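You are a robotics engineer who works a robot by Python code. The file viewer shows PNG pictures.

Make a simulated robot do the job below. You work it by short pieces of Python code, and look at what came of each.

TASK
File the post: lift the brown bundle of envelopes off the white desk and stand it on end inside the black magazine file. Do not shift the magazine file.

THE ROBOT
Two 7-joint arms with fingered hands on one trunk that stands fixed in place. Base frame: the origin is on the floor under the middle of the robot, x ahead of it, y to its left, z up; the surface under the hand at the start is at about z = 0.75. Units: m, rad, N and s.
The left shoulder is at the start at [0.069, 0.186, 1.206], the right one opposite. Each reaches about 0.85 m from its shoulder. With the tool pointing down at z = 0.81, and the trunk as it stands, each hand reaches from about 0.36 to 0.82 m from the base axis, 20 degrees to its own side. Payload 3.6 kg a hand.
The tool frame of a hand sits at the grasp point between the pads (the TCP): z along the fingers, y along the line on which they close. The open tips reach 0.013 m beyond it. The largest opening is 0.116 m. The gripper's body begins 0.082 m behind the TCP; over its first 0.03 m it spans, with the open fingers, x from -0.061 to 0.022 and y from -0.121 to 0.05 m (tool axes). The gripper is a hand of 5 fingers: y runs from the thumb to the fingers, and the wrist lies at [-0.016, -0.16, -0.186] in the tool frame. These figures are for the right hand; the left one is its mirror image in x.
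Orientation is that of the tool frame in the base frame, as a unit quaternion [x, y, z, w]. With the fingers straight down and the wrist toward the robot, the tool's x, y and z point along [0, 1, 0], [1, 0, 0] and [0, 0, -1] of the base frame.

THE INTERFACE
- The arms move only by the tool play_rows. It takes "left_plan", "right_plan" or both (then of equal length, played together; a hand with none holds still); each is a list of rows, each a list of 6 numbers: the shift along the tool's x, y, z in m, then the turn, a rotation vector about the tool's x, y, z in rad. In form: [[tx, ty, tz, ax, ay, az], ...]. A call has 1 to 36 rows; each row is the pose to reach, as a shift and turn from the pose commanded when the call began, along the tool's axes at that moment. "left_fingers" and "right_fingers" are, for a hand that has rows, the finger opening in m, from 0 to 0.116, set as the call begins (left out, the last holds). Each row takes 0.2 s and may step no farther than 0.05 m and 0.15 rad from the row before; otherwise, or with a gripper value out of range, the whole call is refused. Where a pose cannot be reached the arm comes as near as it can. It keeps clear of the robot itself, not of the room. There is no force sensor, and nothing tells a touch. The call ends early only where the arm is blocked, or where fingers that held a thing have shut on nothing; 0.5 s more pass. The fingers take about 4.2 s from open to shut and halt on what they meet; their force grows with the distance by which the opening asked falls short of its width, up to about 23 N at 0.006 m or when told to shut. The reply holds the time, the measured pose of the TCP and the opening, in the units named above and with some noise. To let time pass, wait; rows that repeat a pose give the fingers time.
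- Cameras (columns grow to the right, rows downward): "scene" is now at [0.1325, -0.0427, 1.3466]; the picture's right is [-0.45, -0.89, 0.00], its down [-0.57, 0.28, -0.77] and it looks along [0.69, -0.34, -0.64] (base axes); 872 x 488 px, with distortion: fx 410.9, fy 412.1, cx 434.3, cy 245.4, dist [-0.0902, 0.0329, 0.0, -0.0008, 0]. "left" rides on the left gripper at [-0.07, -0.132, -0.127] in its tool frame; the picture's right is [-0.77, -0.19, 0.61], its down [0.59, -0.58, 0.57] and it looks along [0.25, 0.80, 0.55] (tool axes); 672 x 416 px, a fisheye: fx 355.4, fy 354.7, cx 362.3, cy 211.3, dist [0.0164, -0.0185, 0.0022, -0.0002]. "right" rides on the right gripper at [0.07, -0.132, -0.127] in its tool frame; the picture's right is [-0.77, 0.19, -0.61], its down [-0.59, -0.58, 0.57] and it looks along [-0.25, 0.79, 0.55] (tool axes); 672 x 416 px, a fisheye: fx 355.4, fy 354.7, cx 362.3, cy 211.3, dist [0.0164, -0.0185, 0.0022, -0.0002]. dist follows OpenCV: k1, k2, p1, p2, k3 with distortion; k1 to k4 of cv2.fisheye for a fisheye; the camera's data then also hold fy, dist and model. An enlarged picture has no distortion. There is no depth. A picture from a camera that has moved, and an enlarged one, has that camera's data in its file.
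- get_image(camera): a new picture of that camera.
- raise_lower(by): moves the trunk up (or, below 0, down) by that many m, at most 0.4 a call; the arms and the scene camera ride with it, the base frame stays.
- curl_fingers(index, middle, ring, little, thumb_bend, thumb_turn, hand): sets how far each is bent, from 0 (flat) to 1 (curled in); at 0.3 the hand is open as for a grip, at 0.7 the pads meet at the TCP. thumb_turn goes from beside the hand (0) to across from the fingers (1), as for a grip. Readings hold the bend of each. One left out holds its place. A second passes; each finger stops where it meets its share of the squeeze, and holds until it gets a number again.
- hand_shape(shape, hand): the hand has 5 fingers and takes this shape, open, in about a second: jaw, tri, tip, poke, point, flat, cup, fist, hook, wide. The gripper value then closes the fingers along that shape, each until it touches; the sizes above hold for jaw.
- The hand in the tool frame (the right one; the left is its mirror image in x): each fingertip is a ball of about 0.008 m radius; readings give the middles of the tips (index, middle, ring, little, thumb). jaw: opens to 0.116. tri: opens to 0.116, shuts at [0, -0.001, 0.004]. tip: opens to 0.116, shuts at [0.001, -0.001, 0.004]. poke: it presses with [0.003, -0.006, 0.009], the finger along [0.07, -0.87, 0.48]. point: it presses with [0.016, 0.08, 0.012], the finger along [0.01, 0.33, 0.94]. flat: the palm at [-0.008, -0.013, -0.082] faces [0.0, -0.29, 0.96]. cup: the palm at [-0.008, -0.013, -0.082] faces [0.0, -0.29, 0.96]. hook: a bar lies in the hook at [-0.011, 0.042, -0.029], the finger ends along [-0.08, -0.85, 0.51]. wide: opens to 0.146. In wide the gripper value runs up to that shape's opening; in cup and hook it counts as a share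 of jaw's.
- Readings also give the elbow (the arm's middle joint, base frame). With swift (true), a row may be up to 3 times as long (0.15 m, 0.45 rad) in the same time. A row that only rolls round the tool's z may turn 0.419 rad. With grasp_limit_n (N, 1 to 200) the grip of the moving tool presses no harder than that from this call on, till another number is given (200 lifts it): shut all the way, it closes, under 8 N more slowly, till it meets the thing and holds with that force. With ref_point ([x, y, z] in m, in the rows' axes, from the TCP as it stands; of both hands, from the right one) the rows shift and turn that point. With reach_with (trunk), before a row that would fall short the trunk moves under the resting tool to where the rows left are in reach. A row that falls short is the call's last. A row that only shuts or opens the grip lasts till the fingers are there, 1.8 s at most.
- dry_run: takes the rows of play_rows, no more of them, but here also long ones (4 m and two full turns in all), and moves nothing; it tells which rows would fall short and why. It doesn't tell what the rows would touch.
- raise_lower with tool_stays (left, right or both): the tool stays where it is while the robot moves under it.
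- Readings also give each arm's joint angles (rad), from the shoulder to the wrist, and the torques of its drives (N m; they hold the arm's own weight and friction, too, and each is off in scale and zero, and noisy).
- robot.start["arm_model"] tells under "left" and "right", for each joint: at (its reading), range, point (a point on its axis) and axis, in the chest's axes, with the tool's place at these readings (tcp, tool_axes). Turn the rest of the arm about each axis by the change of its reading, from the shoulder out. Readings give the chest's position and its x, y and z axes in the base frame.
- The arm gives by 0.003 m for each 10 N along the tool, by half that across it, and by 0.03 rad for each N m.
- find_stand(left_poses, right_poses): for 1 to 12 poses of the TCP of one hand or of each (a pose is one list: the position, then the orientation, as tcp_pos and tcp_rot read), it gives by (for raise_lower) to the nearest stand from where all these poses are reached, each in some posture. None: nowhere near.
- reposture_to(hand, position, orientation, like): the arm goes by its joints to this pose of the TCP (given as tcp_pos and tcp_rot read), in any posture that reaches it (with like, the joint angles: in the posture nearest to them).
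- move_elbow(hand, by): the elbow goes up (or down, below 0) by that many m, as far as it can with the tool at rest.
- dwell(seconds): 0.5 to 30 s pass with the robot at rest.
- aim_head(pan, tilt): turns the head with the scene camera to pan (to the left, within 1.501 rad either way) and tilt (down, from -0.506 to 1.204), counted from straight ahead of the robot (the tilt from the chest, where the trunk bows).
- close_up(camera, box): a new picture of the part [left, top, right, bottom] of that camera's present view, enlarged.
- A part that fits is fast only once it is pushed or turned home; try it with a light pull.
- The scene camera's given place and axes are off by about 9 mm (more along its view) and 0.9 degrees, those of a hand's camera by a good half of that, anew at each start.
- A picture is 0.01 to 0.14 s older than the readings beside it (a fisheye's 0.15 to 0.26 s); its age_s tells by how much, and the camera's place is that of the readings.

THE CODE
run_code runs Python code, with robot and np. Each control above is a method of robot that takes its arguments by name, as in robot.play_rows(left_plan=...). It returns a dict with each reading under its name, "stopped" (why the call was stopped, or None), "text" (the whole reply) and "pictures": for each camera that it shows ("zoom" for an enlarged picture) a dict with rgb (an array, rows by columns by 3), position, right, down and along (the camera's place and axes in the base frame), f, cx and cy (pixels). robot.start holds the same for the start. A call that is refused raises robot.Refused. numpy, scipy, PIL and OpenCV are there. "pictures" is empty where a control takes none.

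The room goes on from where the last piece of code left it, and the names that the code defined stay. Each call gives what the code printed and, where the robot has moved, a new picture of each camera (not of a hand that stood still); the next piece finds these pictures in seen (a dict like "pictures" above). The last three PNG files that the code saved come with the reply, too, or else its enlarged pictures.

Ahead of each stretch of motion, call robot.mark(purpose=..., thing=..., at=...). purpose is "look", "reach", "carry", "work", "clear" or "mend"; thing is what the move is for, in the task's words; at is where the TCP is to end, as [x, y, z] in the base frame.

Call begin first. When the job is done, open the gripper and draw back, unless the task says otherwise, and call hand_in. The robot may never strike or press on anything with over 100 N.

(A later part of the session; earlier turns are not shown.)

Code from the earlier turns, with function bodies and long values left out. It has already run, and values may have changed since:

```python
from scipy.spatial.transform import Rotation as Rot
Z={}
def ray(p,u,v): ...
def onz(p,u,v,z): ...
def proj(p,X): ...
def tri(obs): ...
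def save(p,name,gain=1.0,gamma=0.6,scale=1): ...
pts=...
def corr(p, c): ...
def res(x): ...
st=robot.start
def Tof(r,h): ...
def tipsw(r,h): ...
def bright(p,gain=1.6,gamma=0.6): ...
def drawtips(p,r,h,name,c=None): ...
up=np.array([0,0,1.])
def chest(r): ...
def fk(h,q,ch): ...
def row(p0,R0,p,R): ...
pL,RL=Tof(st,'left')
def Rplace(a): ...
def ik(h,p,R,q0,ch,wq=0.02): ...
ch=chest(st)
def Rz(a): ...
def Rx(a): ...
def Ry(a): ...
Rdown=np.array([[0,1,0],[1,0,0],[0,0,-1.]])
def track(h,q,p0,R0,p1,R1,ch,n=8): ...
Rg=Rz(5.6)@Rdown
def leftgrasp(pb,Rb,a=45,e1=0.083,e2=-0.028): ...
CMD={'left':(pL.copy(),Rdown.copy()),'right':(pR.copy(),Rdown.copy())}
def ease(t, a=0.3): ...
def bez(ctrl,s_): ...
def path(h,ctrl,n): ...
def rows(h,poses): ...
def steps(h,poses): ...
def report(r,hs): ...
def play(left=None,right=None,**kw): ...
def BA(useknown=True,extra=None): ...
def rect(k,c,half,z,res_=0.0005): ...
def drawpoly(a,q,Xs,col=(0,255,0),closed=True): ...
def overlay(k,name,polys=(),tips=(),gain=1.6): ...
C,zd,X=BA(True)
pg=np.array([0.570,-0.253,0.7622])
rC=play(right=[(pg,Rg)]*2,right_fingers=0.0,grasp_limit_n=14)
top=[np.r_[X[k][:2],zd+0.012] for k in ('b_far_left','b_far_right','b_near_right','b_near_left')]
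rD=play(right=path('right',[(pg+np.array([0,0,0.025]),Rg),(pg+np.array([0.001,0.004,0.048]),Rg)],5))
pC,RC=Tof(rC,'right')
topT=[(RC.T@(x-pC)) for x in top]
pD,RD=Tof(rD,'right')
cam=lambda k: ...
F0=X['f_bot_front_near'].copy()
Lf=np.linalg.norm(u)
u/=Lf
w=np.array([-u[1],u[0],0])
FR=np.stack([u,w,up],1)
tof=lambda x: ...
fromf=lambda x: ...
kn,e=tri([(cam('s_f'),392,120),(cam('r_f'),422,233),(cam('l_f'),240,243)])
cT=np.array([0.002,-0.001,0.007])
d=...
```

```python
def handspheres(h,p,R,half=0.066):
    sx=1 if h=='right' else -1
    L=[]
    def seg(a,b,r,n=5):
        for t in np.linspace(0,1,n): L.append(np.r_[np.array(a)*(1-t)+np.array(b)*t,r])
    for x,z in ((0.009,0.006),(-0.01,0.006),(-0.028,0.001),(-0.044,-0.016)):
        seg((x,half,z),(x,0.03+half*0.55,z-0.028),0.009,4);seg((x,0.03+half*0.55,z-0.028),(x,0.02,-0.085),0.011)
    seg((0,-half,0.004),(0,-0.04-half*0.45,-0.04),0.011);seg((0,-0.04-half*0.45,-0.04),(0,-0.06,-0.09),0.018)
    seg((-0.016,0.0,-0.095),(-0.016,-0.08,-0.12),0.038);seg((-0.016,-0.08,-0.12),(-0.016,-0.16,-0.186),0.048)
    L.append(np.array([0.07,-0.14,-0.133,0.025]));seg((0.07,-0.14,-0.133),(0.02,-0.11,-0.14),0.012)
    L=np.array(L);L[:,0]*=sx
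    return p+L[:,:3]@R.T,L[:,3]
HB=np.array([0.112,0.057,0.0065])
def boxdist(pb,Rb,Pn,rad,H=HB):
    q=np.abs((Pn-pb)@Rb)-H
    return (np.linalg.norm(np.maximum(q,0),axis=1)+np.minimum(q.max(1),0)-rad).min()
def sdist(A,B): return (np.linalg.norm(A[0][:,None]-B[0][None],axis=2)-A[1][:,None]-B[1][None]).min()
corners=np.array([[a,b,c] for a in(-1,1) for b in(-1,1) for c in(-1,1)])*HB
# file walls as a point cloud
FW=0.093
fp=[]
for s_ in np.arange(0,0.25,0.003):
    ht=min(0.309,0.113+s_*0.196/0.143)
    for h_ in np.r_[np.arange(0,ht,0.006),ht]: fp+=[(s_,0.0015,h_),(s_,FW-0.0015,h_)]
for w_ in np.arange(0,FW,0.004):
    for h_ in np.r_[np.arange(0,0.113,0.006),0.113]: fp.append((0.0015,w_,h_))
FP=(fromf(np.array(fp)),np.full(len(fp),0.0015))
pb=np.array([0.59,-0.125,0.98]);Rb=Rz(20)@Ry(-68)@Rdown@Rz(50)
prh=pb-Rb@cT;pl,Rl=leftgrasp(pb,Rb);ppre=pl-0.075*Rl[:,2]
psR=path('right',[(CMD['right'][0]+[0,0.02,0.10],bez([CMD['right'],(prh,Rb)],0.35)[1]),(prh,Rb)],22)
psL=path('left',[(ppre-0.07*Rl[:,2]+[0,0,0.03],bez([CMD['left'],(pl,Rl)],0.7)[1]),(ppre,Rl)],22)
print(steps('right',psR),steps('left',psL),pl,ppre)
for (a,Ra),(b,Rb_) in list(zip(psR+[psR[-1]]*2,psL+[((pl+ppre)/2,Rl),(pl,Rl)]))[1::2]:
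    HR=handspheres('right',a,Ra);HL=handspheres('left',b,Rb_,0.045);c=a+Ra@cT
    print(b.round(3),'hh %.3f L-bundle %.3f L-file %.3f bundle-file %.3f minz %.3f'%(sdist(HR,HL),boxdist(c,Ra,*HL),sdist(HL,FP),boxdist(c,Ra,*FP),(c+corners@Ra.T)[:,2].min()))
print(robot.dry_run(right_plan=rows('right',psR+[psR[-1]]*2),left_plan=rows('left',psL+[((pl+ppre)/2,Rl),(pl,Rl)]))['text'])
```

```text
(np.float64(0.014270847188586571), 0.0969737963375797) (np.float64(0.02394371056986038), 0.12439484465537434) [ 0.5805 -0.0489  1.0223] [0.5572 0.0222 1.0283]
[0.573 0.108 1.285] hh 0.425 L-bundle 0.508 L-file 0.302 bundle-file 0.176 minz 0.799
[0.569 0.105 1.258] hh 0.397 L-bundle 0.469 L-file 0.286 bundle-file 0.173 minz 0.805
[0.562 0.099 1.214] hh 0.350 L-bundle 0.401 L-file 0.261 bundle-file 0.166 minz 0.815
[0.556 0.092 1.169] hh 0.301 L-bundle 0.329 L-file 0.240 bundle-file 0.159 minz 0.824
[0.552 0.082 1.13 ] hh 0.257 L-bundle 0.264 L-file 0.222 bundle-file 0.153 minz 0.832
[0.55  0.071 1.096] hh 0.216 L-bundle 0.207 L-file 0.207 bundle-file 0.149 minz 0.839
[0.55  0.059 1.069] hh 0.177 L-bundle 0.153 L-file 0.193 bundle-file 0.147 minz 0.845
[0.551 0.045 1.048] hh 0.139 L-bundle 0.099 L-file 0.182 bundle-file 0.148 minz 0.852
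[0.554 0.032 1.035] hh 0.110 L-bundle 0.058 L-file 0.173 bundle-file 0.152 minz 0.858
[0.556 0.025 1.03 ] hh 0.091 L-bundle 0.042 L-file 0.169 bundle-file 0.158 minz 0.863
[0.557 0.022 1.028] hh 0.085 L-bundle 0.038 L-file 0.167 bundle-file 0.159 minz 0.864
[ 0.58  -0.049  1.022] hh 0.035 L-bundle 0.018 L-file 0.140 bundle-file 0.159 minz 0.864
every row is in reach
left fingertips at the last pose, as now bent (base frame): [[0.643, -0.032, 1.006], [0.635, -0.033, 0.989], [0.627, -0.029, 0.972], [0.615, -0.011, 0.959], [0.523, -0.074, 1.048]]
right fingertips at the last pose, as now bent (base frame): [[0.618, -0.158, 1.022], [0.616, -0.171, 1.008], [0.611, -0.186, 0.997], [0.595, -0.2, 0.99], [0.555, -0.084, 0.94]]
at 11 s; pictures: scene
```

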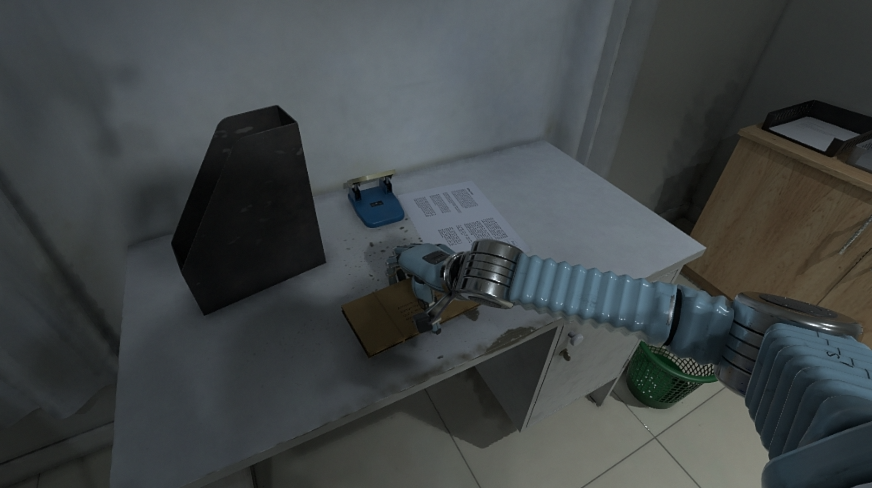

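```python
robot.mark(purpose='carry',thing='brown bundle of envelopes',at=[float(x) for x in prh])
rE=play(right=psR,left=psL,left_fingers=0.06)
Z['r6_b']=robot.close_up(camera='right',box=[120,100,440,416])['pictures']['zoom']
Z['l6']=robot.get_image(camera='left')['pictures']['left']
Z['s6']=robot.close_up(camera='scene',box=[190,160,430,340])['pictures']['zoom']
def bpolys(c,R,H=np.array([0.11,0.055,0.006])):
    return [[c+R@(np.array([a,b,sg])*H) for a,b in ((1,1),(1,-1),(-1,-1),(-1,1))] for sg in (-1,1)]
pE,RE=Tof(rE,'right');tp=np.r_[tipsw(rE,'right'),tipsw(rE,'left')]
for k,n in (('r6_b','a.png'),('l6','b.png'),('s6','c.png')): overlay(k,n,[[pE+RE@x for x in topT]],tp)
print(np.array(topT))
```

```text
t 15.7 stopped None
left pos [0.5568 0.022  1.0288] err [-0.0004 -0.0002  0.0005] roterr [-0.003   0.0056 -0.0008] w 0.0609 bend [0.5, 0.49, 0.49, 0.5, 0.49, 1.0]
  tips [[-0.0086, 0.0367, 0.0052], [0.0104, 0.038, 0.0041], [0.027, 0.0383, 0.0002], [0.0444, 0.0411, -0.0159], [-0.0001, -0.0389, 0.004]]
  q [0.41, 0.459, -0.339, 2.231, 0.274, -1.091, 2.126] tau [11.45, 3.84, 4.84, 4.3, -0.62, 1.37, 0.01] elbow [0.1805, 0.3117, 0.9258]
right pos [ 0.5845 -0.1286  0.9812] err [ 0.0002  0.0007 -0.0006] roterr [-0.0002 -0.0017 -0.0018] w 0.1102 bend [0.35, 0.35, 0.36, 0.4, 0.3, 0.98]
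  tips [[0.0074, 0.0586, 0.0052], [-0.0099, 0.0582, 0.0048], [-0.0284, 0.0581, 0.0004], [-0.0438, 0.0545, -0.0172], [0.0008, -0.0666, 0.0028]]
  q [0.133, 0.119, -0.372, 1.922, -1.344, -0.709, 2.082] tau [9.88, -0.52, 0.58, 6.73, -1.26, 0.76, -0.08] elbow [0.0897, -0.2162, 0.8769]
chest [0.0299, 0.0004, 1.1884] [0.9957, 0.0, -0.0921]
[[ 0.111   0.0534  0.0027]
 [-0.1068  0.0543  0.0012]
 [-0.1089 -0.0547  0.0007]
 [ 0.1113 -0.0551  0.0022]]
at 16 s; pictures: scene, right, left, a.png, b.png, c.png
```

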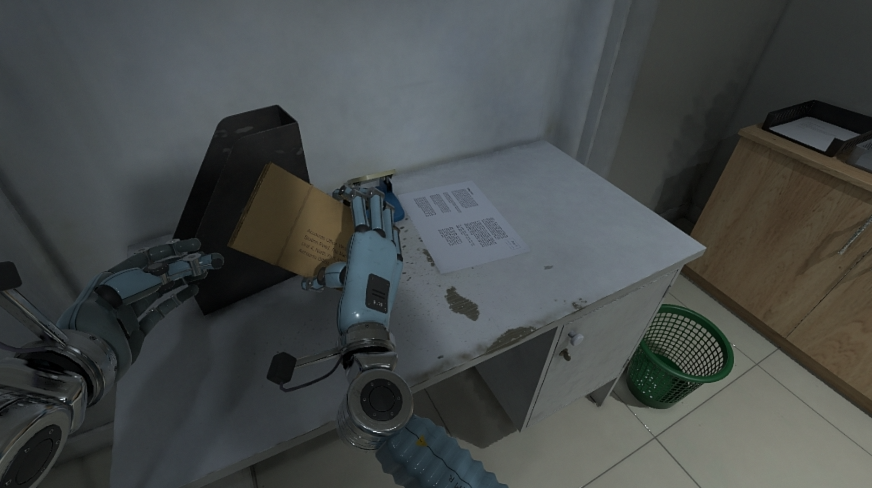

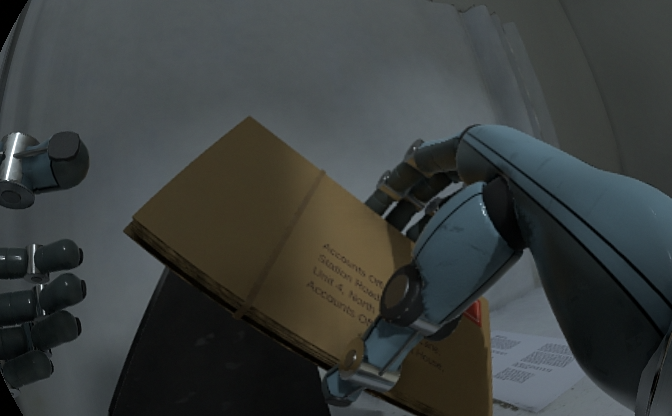

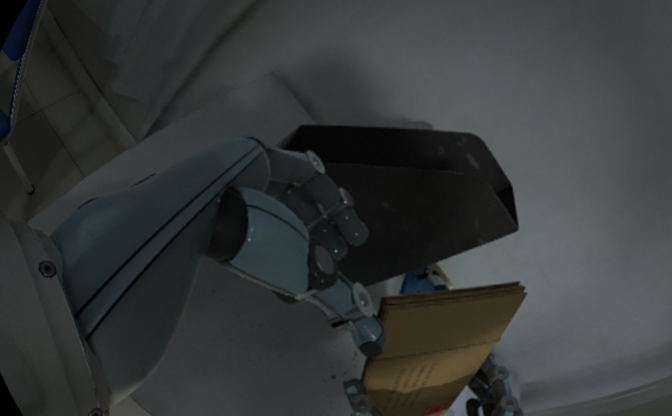

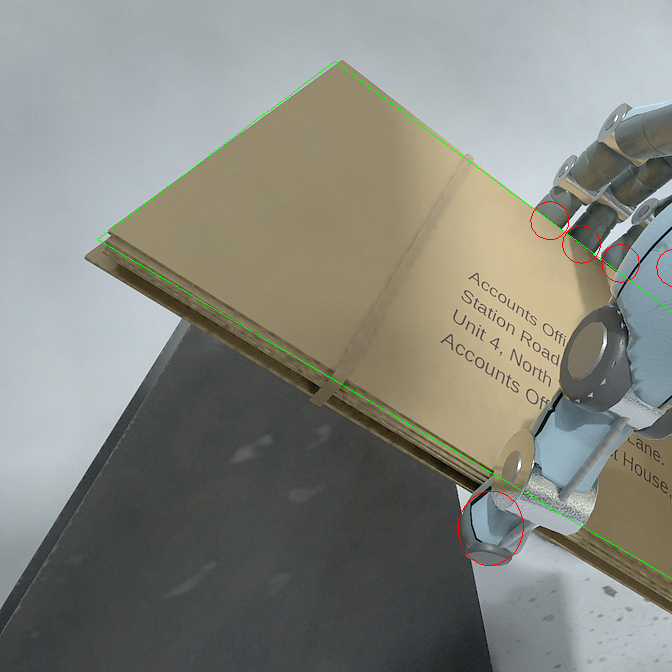

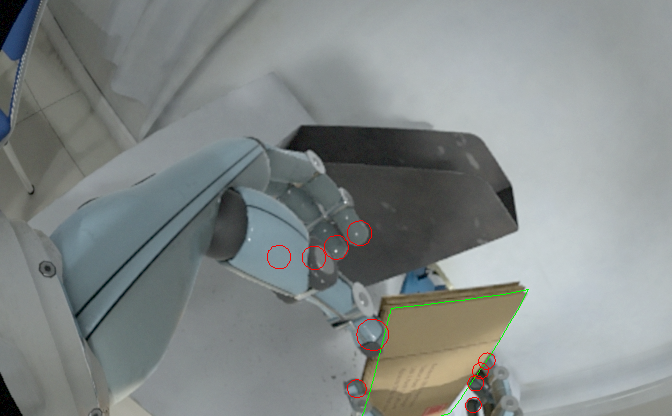

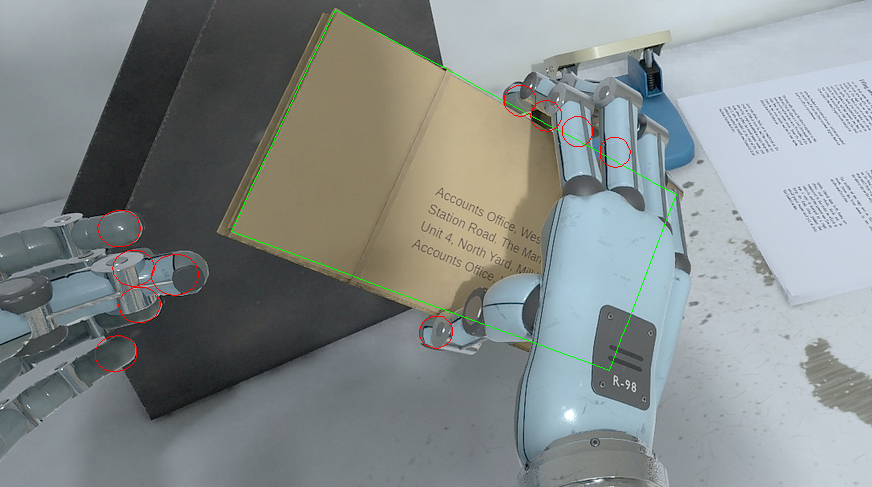

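```python
Z['l6_b']=robot.close_up(camera='left',box=[340,230,540,416])['pictures']['zoom']
Z['l6_f']=robot.close_up(camera='left',box=[260,50,540,300])['pictures']['zoom']
Z['r6_l']=robot.close_up(camera='right',box=[0,110,270,390])['pictures']['zoom']
save(Z['l6_b'],'a.png',1.8);save(Z['l6_f'],'b.png',1.8);overlay('r6_l','c.png',[],tp)
```

```text
at 16 s; pictures: a.png, b.png, c.png
```

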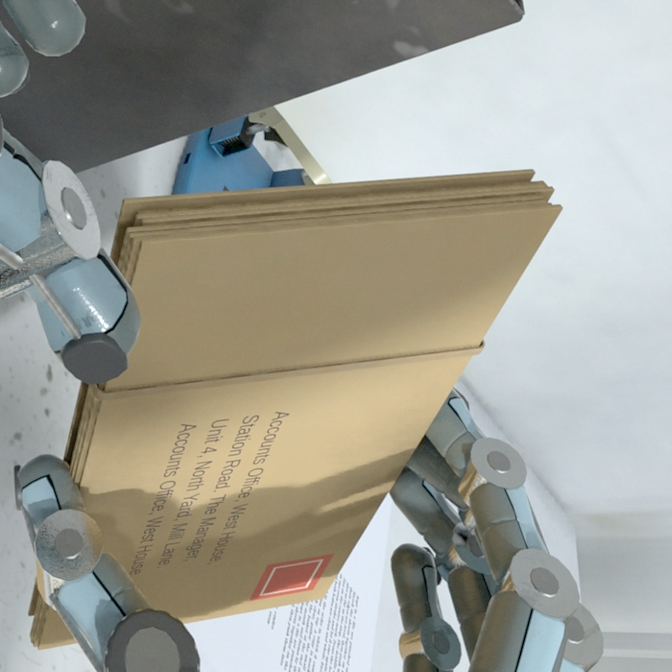

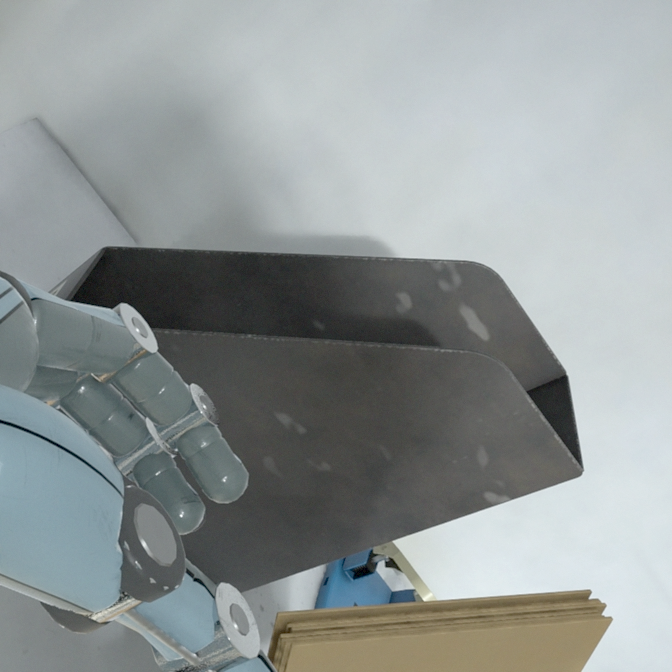

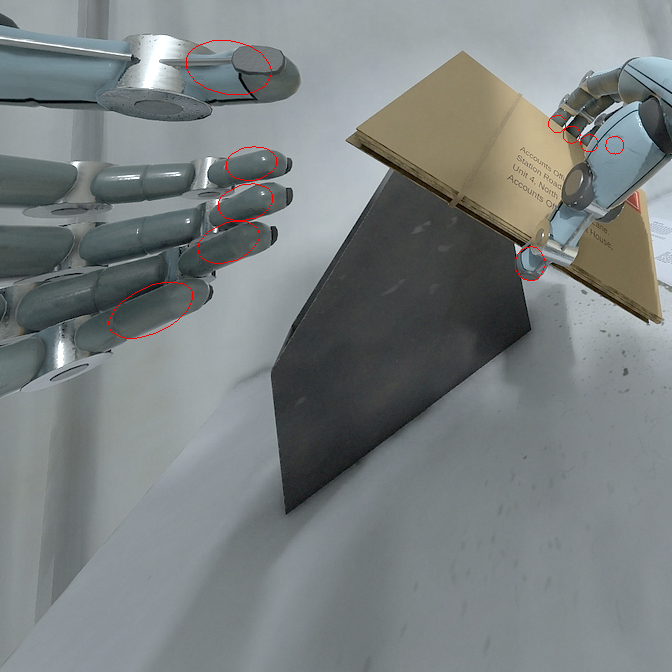

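```python
pts['f_low_far']+=[('l6_f',105,246)]
pts['f_top_back_far']+=[('l6_f',568,374)]
pts['f_top_back_near']+=[('l6_f',584,474),('l6_b',525,17)]
pts['desk_back_left']+=[('l6_f',36,117)]
pts['f_bot_front_near']+=[('r6_l',286,515),('s6',152,419)]
pts['f_bot_back_near']+=[('r6_l',531,329)]
pts['f_low_near']+=[('r6_l',271,372)]
pts['bh_far_top']=[('r6_b',343,60),('l6_b',562,207),('s6',335,8)]
pts['bh_near_top']=[('r6_b',109,232),('l6_b',142,241),('s6',232,229)]
pts['bh_near_bot']=[('r6_b',84,259),('l6_b',123,198),('s6',218,231)]
pts['bh_far_bot']=[('l6_b',533,169),('s6',323,13)]
pts['bh_txtA']=[('r6_b',468,280),('l6_b',276,412),('s6',434,197)]
pts['bh_band_far']=[('r6_b',469,155),('l6_b',482,351),('s6',445,69)]
pts['bh_near_end']=[('r6_l',663,323),('l6_b',40,649)]
C,zd,X=BA(True)
for k in X:
    if k.startswith('bh'): print(k,Rb.T@(X[k]-pb))
```

```text
cost 64.26987249072678 max 2.5590677948256912 90 
 [[ 0.0084 -0.0019  0.0175 -0.02    0.021   0.0017]
 [-0.0016  0.0005 -0.0007 -0.0055 -0.0134  0.0138]
 [ 0.0059 -0.0019 -0.0097  0.0024  0.0019  0.0027]] zd 0.7496999162546285 0.0007884703224372037
f_bot_front_near [0.7578 0.0948 0.7491] [0.001  0.0007 0.0008]
f_bot_back_near [ 0.7965 -0.1512  0.7493] [0.001  0.0006 0.0008]
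f_low_near [0.7586 0.0944 0.861 ] [0.001  0.0007 0.001 ]
f_low_far [0.8492 0.1085 0.8617] [0.0019 0.0008 0.0018]
f_top_back_near [ 0.7963 -0.1511  1.0584] [0.001  0.0006 0.0006]
f_top_back_far [ 0.8852 -0.1363  1.0589] [0.0016 0.0006 0.0008]
b_far_left [ 0.6121 -0.1372  0.7622] [0.001  0.0007 0.001 ]
b_far_right [ 0.6332 -0.3543  0.7607] [0.0021 0.0015 0.0037]
b_near_right [ 0.5245 -0.3661  0.7586] [0.0013 0.0014 0.0033]
b_near_left [ 0.504  -0.1468  0.7619] [0.0007 0.0007 0.0011]
b_near_left_bot [ 0.5019 -0.1454  0.7513] [0.0007 0.0007 0.001 ]
band_far [ 0.6192 -0.1952  0.7619] [0.001  0.0006 0.0011]
band_near [ 0.5074 -0.2053  0.7642] [0.0008 0.0007 0.0013]
bh_far_top [ 0.6173 -0.0856  1.0911] [0.0009 0.0007 0.0006]
bh_near_top [ 0.5636 -0.0153  1.0274] [0.0008 0.0006 0.0006]
bh_near_bot [ 0.572  -0.009   1.0235] [0.0008 0.0006 0.0006]
bh_far_bot [ 0.6257 -0.0794  1.0871] [0.0013 0.001  0.0007]
bh_txtA [ 0.584  -0.1033  1.0013] [0.0009 0.0008 0.0006]
bh_band_far [ 0.6128 -0.1262  1.0498] [0.001  0.0008 0.0005]
bh_near_end [ 0.5522 -0.1675  0.8674] [0.0015 0.002  0.0019]
bh_far_top [ 0.1079  0.0544 -0.0053]
bh_near_top [ 0.1094 -0.0546 -0.006 ]
bh_near_bot [ 0.1115 -0.0568  0.0048]
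bh_far_bot [0.1098 0.0522 0.0055]
bh_txtA [ 0.03   -0.0041 -0.0063]
bh_band_far [ 0.0498  0.0535 -0.0067]
bh_near_end [-0.1117 -0.0585 -0.0042]
at 16 s; pictures: none, as the robot has not moved
```

```python
pbm=pb+Rb@np.array([-0.001,-0.001,-0.0003])
pl,Rl=leftgrasp(pbm,Rb,e1=0.087,e2=-0.028)
robot.mark(purpose='reach',thing='brown bundle of envelopes',at=[float(x) for x in pl])
r=play(left=path('left',[(pl,Rl)],6),left_fingers=0.036)
if r['stopped'] is None:
    rF=play(left=[(pl,Rl)],left_fingers=0.0,grasp_limit_n=22)
    report(rF,['right'])
    Z['r7_b']=robot.close_up(camera='right',box=[60,100,380,416])['pictures']['zoom']
    Z['l7_b']=robot.close_up(camera='left',box=[280,170,560,416])['pictures']['zoom']
    tp=np.r_[tipsw(rF,'right'),tipsw(rF,'left')]
    overlay('r7_b','a.png',bpolys(pbm,Rb)[:1],tp);overlay('l7_b','b.png',bpolys(pbm,Rb)[:1],tp)
```

```text
t 17.4 stopped None
left pos [ 0.5794 -0.0467  1.025 ] err [-0.0005 -0.0005  0.0011] roterr [-0.0049  0.0049  0.0011] w 0.0366 bend [0.58, 0.58, 0.57, 0.58, 0.57, 1.0]
  tips [[-0.0091, 0.0262, 0.0056], [0.0103, 0.026, 0.0042], [0.0272, 0.0271, 0.0002], [0.0436, 0.0287, -0.0163], [0.0001, -0.0269, 0.0034]]
  q [0.522, 0.29, -0.454, 2.082, 0.105, -1.108, 2.161] tau [12.41, 1.1, 4.32, 4.78, -0.68, 1.42, 0.02] elbow [0.2122, 0.2524, 0.9226]
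chest [0.0268, -0.0006, 1.19] [0.9958, 0.0, -0.0913]
t 19.1 stopped None
left pos [ 0.5793 -0.0464  1.0246] err [-0.0006 -0.0002  0.0007] roterr [-0.004   0.0059  0.0025] w 0.0085 bend [0.68, 0.68, 0.68, 0.71, 0.66, 1.0]
  tips [[-0.0096, 0.0103, 0.0044], [0.0089, 0.0105, 0.0041], [0.0272, 0.0112, -0.0007], [0.0443, 0.0082, -0.0163], [-0.0004, -0.0146, 0.0027]]
  q [0.52, 0.29, -0.456, 2.082, 0.103, -1.107, 2.161] tau [12.49, 0.97, 4.22, 4.64, -0.74, 1.23, 0.07] elbow [0.2122, 0.2524, 0.9226]
chest [0.0268, -0.0006, 1.19] [0.9958, 0.0, -0.0913]
t 19.1 stopped None
right pos [ 0.584  -0.1284  0.9813] err [-0.0003  0.0009 -0.0005] roterr [ 0.0038 -0.0014 -0.0071] w 0.1102 bend [0.35, 0.35, 0.36, 0.4, 0.3, 0.98]
  tips [[0.0094, 0.0578, 0.0058], [-0.0099, 0.0582, 0.0048], [-0.0284, 0.0581, 0.0004], [-0.0438, 0.0545, -0.0172], [0.0008, -0.0666, 0.0028]]
  q [0.129, 0.122, -0.374, 1.92, -1.347, -0.705, 2.086] tau [8.97, -0.18, 1.02, 6.32, -1.38, 0.14, -0.05] elbow [0.0875, -0.2169, 0.8758]
chest [0.0268, -0.0006, 1.19] [0.9958, 0.0, -0.0913]
at 19 s; pictures: scene, left, a.png, b.png
```

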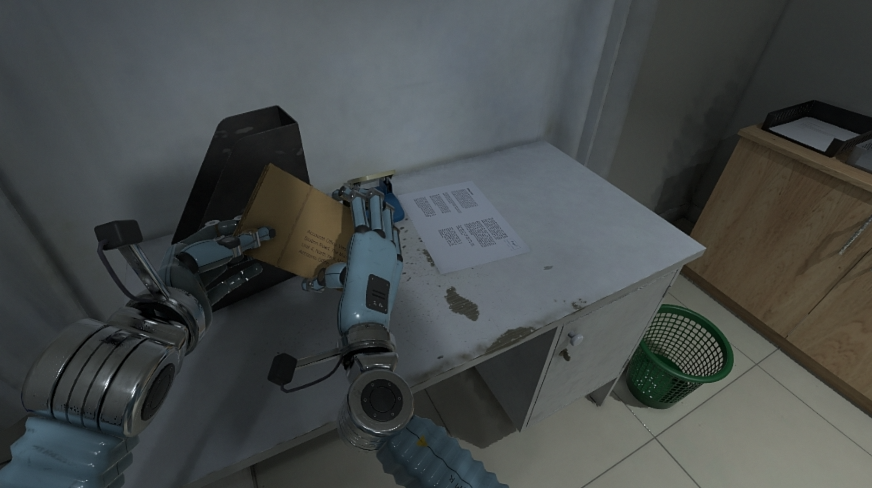

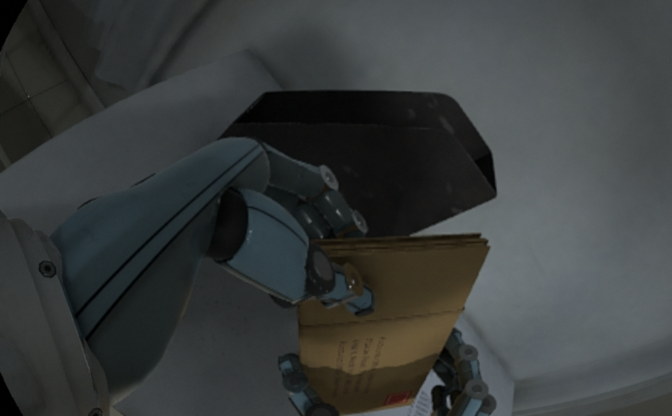

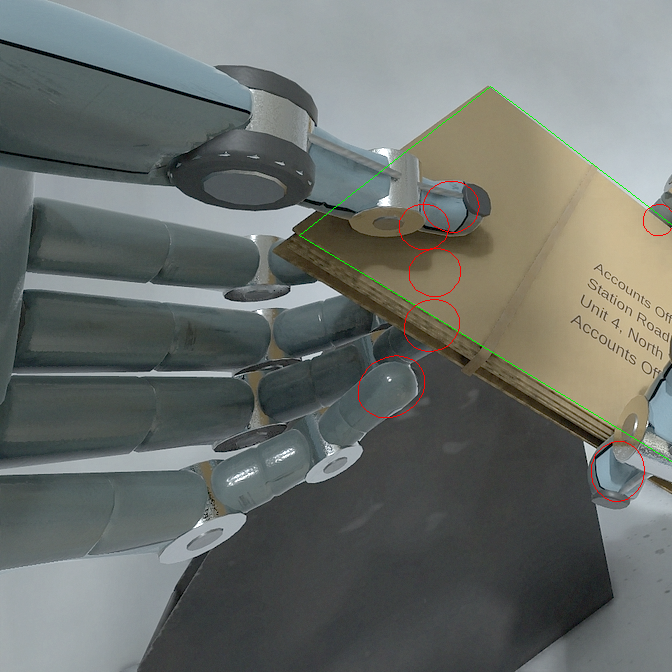

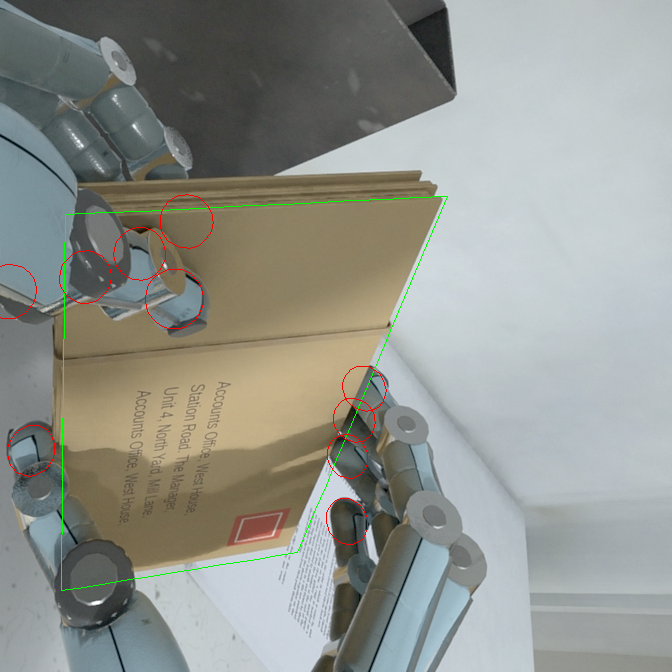

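```python
prr=prh+Rb@np.array([-0.012,0,-0.04])
robot.mark(purpose='clear',thing='brown bundle of envelopes',at=[float(x) for x in prh])
rG=play(right=[CMD['right']],right_fingers=0.142)
report(rG,['left'])
Z['r8_b']=robot.close_up(camera='right',box=[60,100,380,416])['pictures']['zoom']
Z['l8_b']=robot.close_up(camera='left',box=[280,170,560,416])['pictures']['zoom']
tp=np.r_[tipsw(rG,'right'),tipsw(rG,'left')]
overlay('r8_b','a.png',bpolys(pbm,Rb)[:1],tp);overlay('l8_b','b.png',bpolys(pbm,Rb)[:1],tp)
```

```text
t 20.6 stopped None
right pos [ 0.5844 -0.1289  0.9813] err [ 0.0001  0.0004 -0.0005] roterr [ 0.0017 -0.0057 -0.0013] w 0.1422 bend [0.24, 0.24, 0.23, 0.19, 0.38, 0.97]
  tips [[0.0092, 0.0776, -0.0032], [-0.0091, 0.0793, -0.0041], [-0.0283, 0.0796, -0.0093], [-0.044, 0.0749, -0.0291], [0.0003, -0.0804, -0.0019]]
  q [0.131, 0.119, -0.372, 1.92, -1.346, -0.709, 2.086] tau [8.73, -1.22, 0.28, 6.64, -1.25, 0.6, -0.19] elbow [0.0881, -0.217, 0.8774]
chest [0.0268, -0.0006, 1.19] [0.9958, 0.0, -0.0913]
t 20.6 stopped None
left pos [ 0.58   -0.0455  1.0238] err [ 0.0001  0.0007 -0.0001] roterr [-0.0053  0.0071 -0.0005] w 0.0075 bend [0.68, 0.68, 0.68, 0.71, 0.66, 1.0]
  tips [[-0.0096, 0.0103, 0.0045], [0.0089, 0.0105, 0.0041], [0.0272, 0.0112, -0.0007], [0.0428, 0.0086, -0.0162], [-0.0004, -0.0146, 0.0027]]
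  q [0.522, 0.291, -0.454, 2.084, 0.106, -1.108, 2.159] tau [13.15, 1.43, 4.36, 4.79, -0.72, 1.66, 0.1] elbow [0.2116, 0.2509, 0.924]
chest [0.0268, -0.0006, 1.19] [0.9958, 0.0, -0.0913]
at 21 s; pictures: scene, right, a.png, b.png
```

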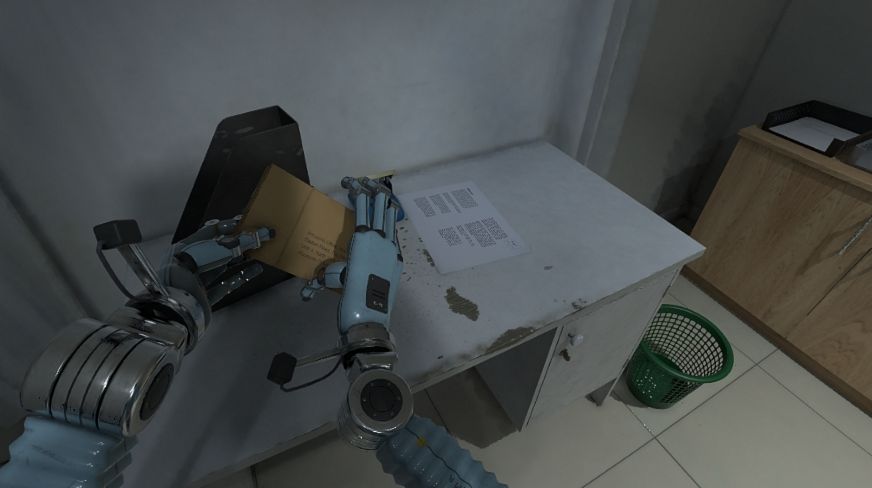

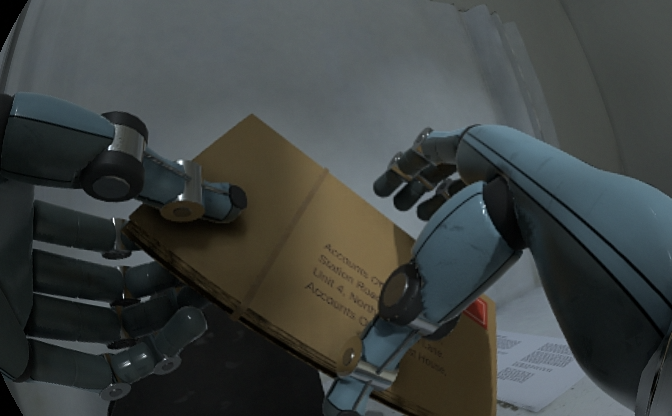

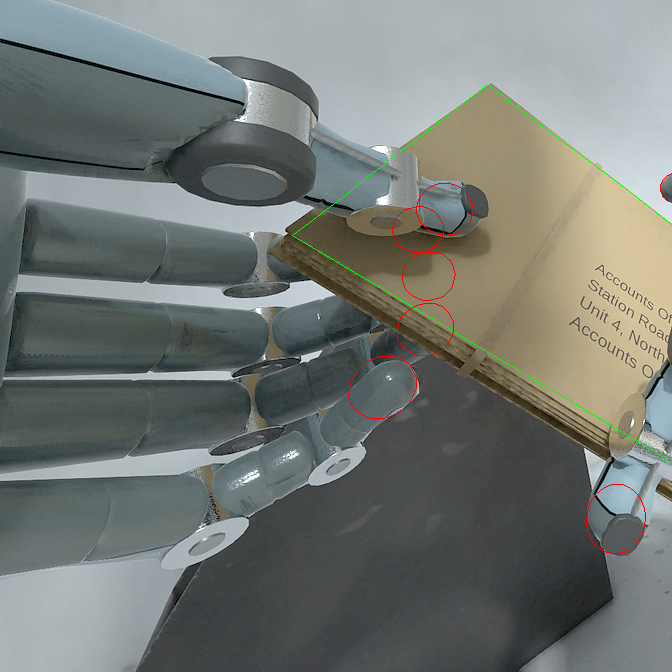

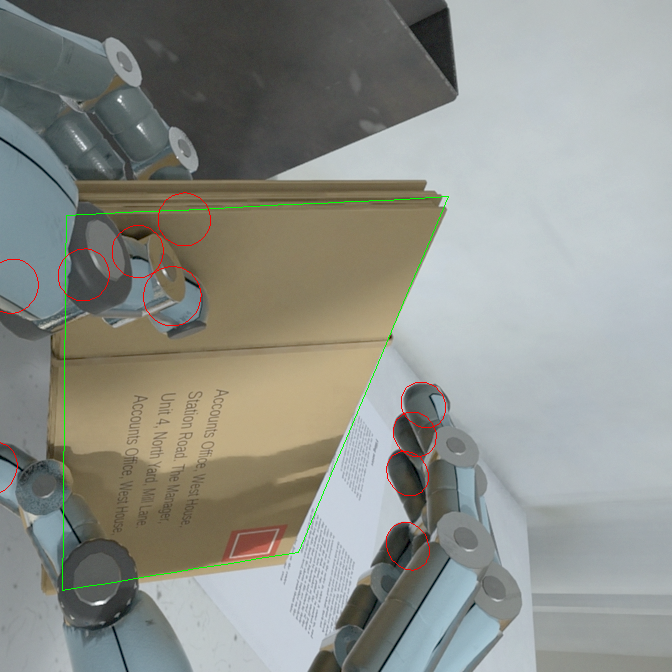

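```python
Rbl=Rl.T@Rb; cL=Rl.T@(pbm-pl)   # bundle in the left tool
def bundle_in_file(s_,w_,h_,lean=0,pitch=0):
    # s_,w_,h_: middle of the bottom end; lean>0: top toward far wall; pitch>0: top toward the back
    R=np.stack([up,u,w],1)
    R=Rot.from_rotvec(np.cross(up,w)*np.radians(lean)).as_matrix()@Rot.from_rotvec(np.cross(up,u)*np.radians(pitch)).as_matrix()@R
    return fromf([s_,w_,h_])+R[:,0]*0.111,R
def tool_for(c,R):
    Rt=R@Rbl.T;return c-Rt@cL,Rt
F0=(X['f_bot_front_near']+X['f_low_near'])/2;F0[2]=zd
u=X['f_bot_back_near']-F0;u[2]=0;u/=np.linalg.norm(u);w=np.array([-u[1],u[0],0]);FR=np.stack([u,w,up],1)
print([(k,tof(X[k])) for k in X if k[0]=='f'])
FW=0.091
fpa=np.array(fp);fpa[:,1]*=0.091/0.093;FP=(fromf(fpa),np.full(len(fp),0.0015))
pre=tool_for(*bundle_in_file(-0.03,0.045,0.195))
mid=tool_for(*bundle_in_file(-0.085,-0.03,0.215))
psL=path('left',[(pl+Rb[:,2]*0.03+[0,0.02,0.02],Rl),mid,pre],20)
prest=np.array([0.53,-0.27,0.99]);Rrest=Rz(20)@Ry(-62)@Rdown@Rz(42)
psR=path('right',[(prh-Rb[:,2]*0.06,Rb),(prest,Rrest)],14);psR+=[psR[-1]]*6
print(steps('left',psL),steps('right',psR),pre[0])
for (a,Ra),(b,Rb_) in zip(psR,psL):
    HR=handspheres('right',a-Ra[:,2]*0.008,Ra,0.08);HL=handspheres('left',b,Rb_,0.013);c=b+Rb_@cL;Rc=Rb_@Rbl
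    print(b.round(3),'hh %.3f R-bundle %.3f L-file %.3f bundle-file %.3f'%(sdist(HR,HL),boxdist(c,Rc,*HR),sdist(HL,FP),boxdist(c,Rc,*FP)))
fin=tool_for(*bundle_in_file(0.078,0.04,0.003));abv=tool_for(*bundle_in_file(0.082,0.045,0.14))
print(robot.dry_run(right_plan=rows('right',psR+[psR[-1]]*2),left_plan=rows('left',psL+[abv,fin]))['text'])
```

```text
[('f_bot_front_near', array([-0.0003, -0.0004, -0.0006])), ('f_bot_back_near', array([ 0.2488,  0.    , -0.0004])), ('f_low_near', array([0.0003, 0.0004, 0.1113])), ('f_low_far', array([0.0003, 0.092 , 0.112 ])), ('f_top_back_near', array([ 0.2486, -0.0002,  0.3087])), ('f_top_back_far', array([0.2477, 0.0899, 0.3092]))]
(np.float64(0.03049062338012365), 0.08735421596322297) (np.float64(0.0195357045132606), 0.027005139372460265) [0.7937 0.1588 1.1427]
[ 0.58  -0.046  1.024] hh 0.042 R-bundle 0.011 L-file 0.155 bundle-file 0.158
[ 0.582 -0.044  1.025] hh 0.046 R-bundle 0.013 L-file 0.153 bundle-file 0.157
[ 0.584 -0.04   1.026] hh 0.056 R-bundle 0.019 L-file 0.151 bundle-file 0.154
[ 0.589 -0.033  1.03 ] hh 0.074 R-bundle 0.031 L-file 0.146 bundle-file 0.149
[ 0.597 -0.02   1.036] hh 0.103 R-bundle 0.050 L-file 0.140 bundle-file 0.142
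[ 0.608 -0.003  1.045] hh 0.139 R-bundle 0.076 L-file 0.135 bundle-file 0.133
[0.621 0.017 1.056] hh 0.182 R-bundle 0.104 L-file 0.134 bundle-file 0.122
[0.634 0.039 1.068] hh 0.226 R-bundle 0.135 L-file 0.136 bundle-file 0.110
[0.65  0.061 1.081] hh 0.272 R-bundle 0.169 L-file 0.138 bundle-file 0.097
[0.666 0.083 1.094] hh 0.320 R-bundle 0.208 L-file 0.145 bundle-file 0.084
[0.683 0.105 1.107] hh 0.368 R-bundle 0.254 L-file 0.156 bundle-file 0.068
[0.7   0.124 1.118] hh 0.410 R-bundle 0.300 L-file 0.170 bundle-file 0.050
[0.718 0.141 1.129] hh 0.443 R-bundle 0.339 L-file 0.183 bundle-file 0.031
[0.736 0.153 1.137] hh 0.464 R-bundle 0.371 L-file 0.194 bundle-file 0.018
[0.754 0.162 1.142] hh 0.479 R-bundle 0.396 L-file 0.202 bundle-file 0.026
[0.77  0.164 1.145] hh 0.487 R-bundle 0.413 L-file 0.204 bundle-file 0.033
[0.781 0.163 1.145] hh 0.491 R-bundle 0.423 L-file 0.203 bundle-file 0.039
[0.788 0.161 1.144] hh 0.492 R-bundle 0.427 L-file 0.200 bundle-file 0.042
[0.792 0.16  1.143] hh 0.491 R-bundle 0.429 L-file 0.198 bundle-file 0.043
[0.794 0.159 1.143] hh 0.491 R-bundle 0.429 L-file 0.196 bundle-file 0.044
every row is in reach
left fingertips at the last pose, as now bent (base frame): [[0.816, 0.043, 0.954], [0.815, 0.057, 0.942], [0.813, 0.073, 0.933], [0.806, 0.094, 0.931], [0.791, 0.047, 0.949]]
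right fingertips at the last pose, as now bent (base frame): [[0.572, -0.303, 1.048], [0.571, -0.318, 1.039], [0.566, -0.335, 1.03], [0.546, -0.352, 1.027], [0.483, -0.23, 0.939]]
at 21 s; pictures: scene
```

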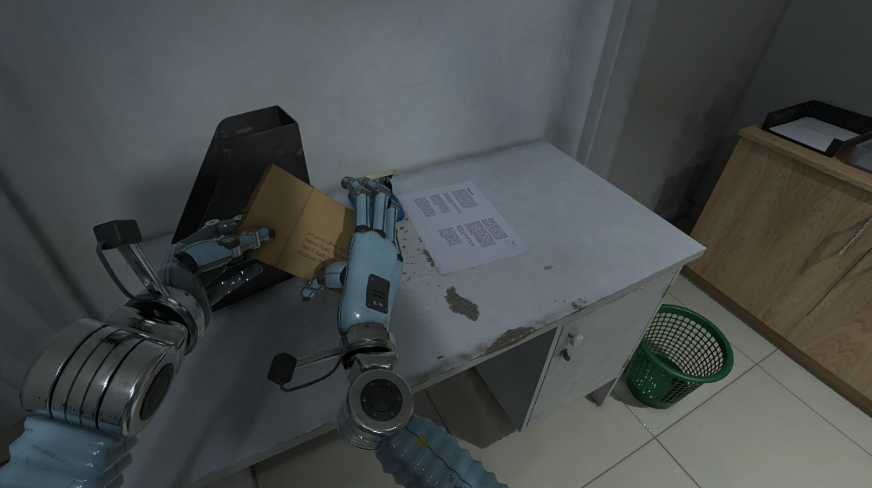

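```python
pre=tool_for(*bundle_in_file(-0.03,0.045,0.195))
mid=tool_for(*bundle_in_file(-0.04,-0.10,0.19));mid2=tool_for(*bundle_in_file(-0.06,0.01,0.21))
psL=path('left',[(pl+Rb[:,2]*0.025+[0,0.02,0.02],Rl),mid,mid2,pre],20)
print(steps('left',psL));cl=[]
for (a,Ra),(b,Rb_) in zip(psR,psL):
    HR=handspheres('right',a-Ra[:,2]*0.008,Ra,0.08);HL=handspheres('left',b,Rb_,0.013);c=b+Rb_@cL;Rc=Rb_@Rbl
    cl.append((sdist(HR,HL),boxdist(c,Rc,*HR),sdist(HL,FP),boxdist(c,Rc,*FP)))
cl=np.array(cl);print(cl.min(0))
d=robot.dry_run(right_plan=rows('right',psR),left_plan=rows('left',psL));print(d['text'][:40])
if cl[:,3].min()>0.03 and cl[:,1].min()>0.009 and d['text'].startswith('every row'):
    robot.mark(purpose='carry',thing='brown bundle of envelopes',at=[float(x) for x in fin[0]])
    rH=play(left=psL,right=psR)
    Z['l9_b']=robot.close_up(camera='left',box=[280,170,560,416])['pictures']['zoom']
    pH,RH=Tof(rH,'left');cH=pH+RH@cL;RbH=RH@Rbl
    for cname,key in (('scene','s9_b'),('right','r9_b')):
        im=robot.get_image(camera=cname)['pictures'][cname]
        uv=proj(corr(im,C[cname[0]]),np.r_[cH+corners@RbH.T,fromf([[0,0,0.1],[0.1,0.09,0.25]])])
        lo=np.maximum(uv.min(0)-12,0);hi=np.minimum(uv.max(0)+12,im['rgb'].shape[1::-1])
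        Z[key]=robot.close_up(camera=cname,box=[int(lo[0]),int(lo[1]),int(hi[0]),int(hi[1])])['pictures']['zoom']
    for k,n in (('l9_b','a.png'),('s9_b','b.png'),('r9_b','c.png')): overlay(k,n,bpolys(cH,RbH)[:1],gain=2)
```

```text
(np.float64(0.032111683828171894), 0.1038813922444959)
[0.0423 0.0109 0.1409 0.0281]
every row is in reach
left fingertips at
at 21 s; pictures: scene
```

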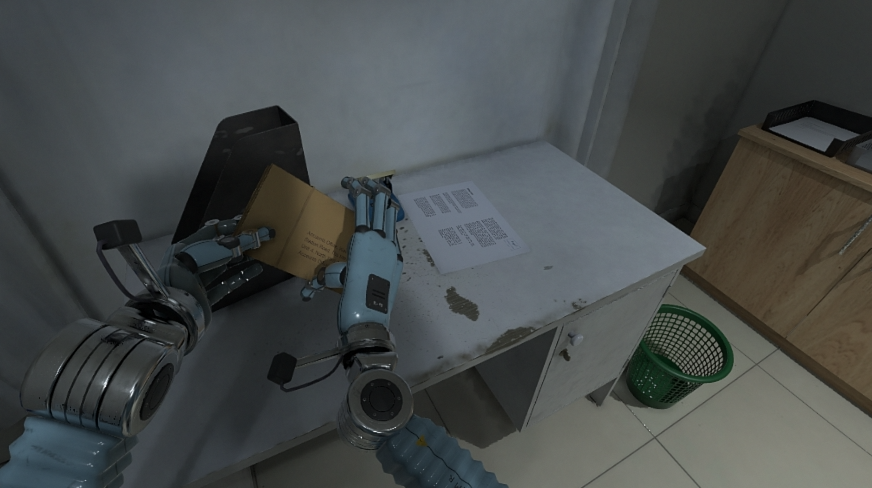

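```python
pre=tool_for(*bundle_in_file(-0.03,0.045,0.2))
mid=tool_for(*bundle_in_file(-0.045,-0.10,0.20));mid2=tool_for(*bundle_in_file(-0.065,0.01,0.22))
psL=path('left',[(pl+Rb[:,2]*0.025+[0,0.02,0.02],Rl),mid,mid2,pre],20)
print(steps('left',psL));cl=[]
for (a,Ra),(b,Rb_) in zip(psR,psL):
    HR=handspheres('right',a-Ra[:,2]*0.008,Ra,0.08);HL=handspheres('left',b,Rb_,0.013);c=b+Rb_@cL;Rc=Rb_@Rbl
    cl.append((sdist(HR,HL),boxdist(c,Rc,*HR),sdist(HL,FP),boxdist(c,Rc,*FP)))
cl=np.array(cl);print(cl.min(0))
d=robot.dry_run(right_plan=rows('right',psR),left_plan=rows('left',psL));print(d['text'][:40])
def zoomat(cname,Xs,pad=12):
    im=robot.get_image(camera=cname)['pictures'][cname]
    uv=proj(corr(im,C[cname[0]]),Xs)
    lo=np.maximum(uv.min(0)-pad,0);hi=np.minimum(uv.max(0)+pad,im['rgb'].shape[1::-1])
    return robot.close_up(camera=cname,box=[int(lo[0]),int(lo[1]),int(hi[0]),int(hi[1])])['pictures']['zoom']
if cl[:,3].min()>0.03 and cl[:,1].min()>0.009 and d['text'].startswith('every row'):
    robot.mark(purpose='carry',thing='brown bundle of envelopes',at=[float(x) for x in fin[0]])
    rH=play(left=psL,right=psR)
    Z['l9_b']=robot.close_up(camera='left',box=[280,170,560,416])['pictures']['zoom']
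    pH,RH=Tof(rH,'left');cH=pH+RH@cL;RbH=RH@Rbl
    for cname,key in (('scene','s9_b'),('right','r9_b')):
        Z[key]=zoomat(cname,np.r_[cH+corners@RbH.T,fromf([[0,0,0.1],[0.1,0.09,0.25]])])
    for k,n in (('l9_b','a.png'),('s9_b','b.png'),('r9_b','c.png')): overlay(k,n,bpolys(cH,RbH)[:1],gain=2)
```

```text
(np.float64(0.03295605280844223), 0.1038813922444959)
[0.0423 0.0109 0.1421 0.0337]
every row is in reach
left fingertips at
t 24.8 stopped None
left pos [0.7944 0.1595 1.1486] err [0.0007 0.0007 0.0009] roterr [ 0.0058 -0.0017 -0.0041] w 0.0085 bend [0.68, 0.69, 0.69, 0.71, 0.66, 1.0]
  tips [[-0.0096, 0.0103, 0.0045], [0.0107, 0.0104, 0.0041], [0.0272, 0.0112, -0.0007], [0.0428, 0.0086, -0.0162], [0.0, -0.0146, 0.0029]]
  q [1.293, 0.733, -0.405, 0.976, 1.126, -0.96, 0.754] tau [21.11, 8.06, 6.13, 3.15, 0.09, 1.77, 0.18] elbow [0.3483, 0.3185, 1.1576]
right pos [ 0.5304 -0.2701  0.9906] err [ 0.0004 -0.0001  0.0006] roterr [-0.0002  0.0026  0.0042] w 0.1409 bend [0.24, 0.24, 0.23, 0.19, 0.38, 0.97]
  tips [[0.0092, 0.0776, -0.0032], [-0.0091, 0.0793, -0.0041], [-0.0283, 0.0796, -0.0093], [-0.044, 0.0749, -0.0291], [0.0004, -0.079, -0.0036]]
  q [-0.108, 0.55, -0.152, 2.155, -1.004, -0.562, 2.047] tau [6.16, 5.28, 2.95, 5.95, -1.11, 0.44, -0.16] elbow [0.0141, -0.352, 0.9178]
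chest [0.0269, -0.0005, 1.19] [0.9958, 0.0, -0.0914]
at 25 s; pictures: scene, right, left, a.png, b.png, c.png
```

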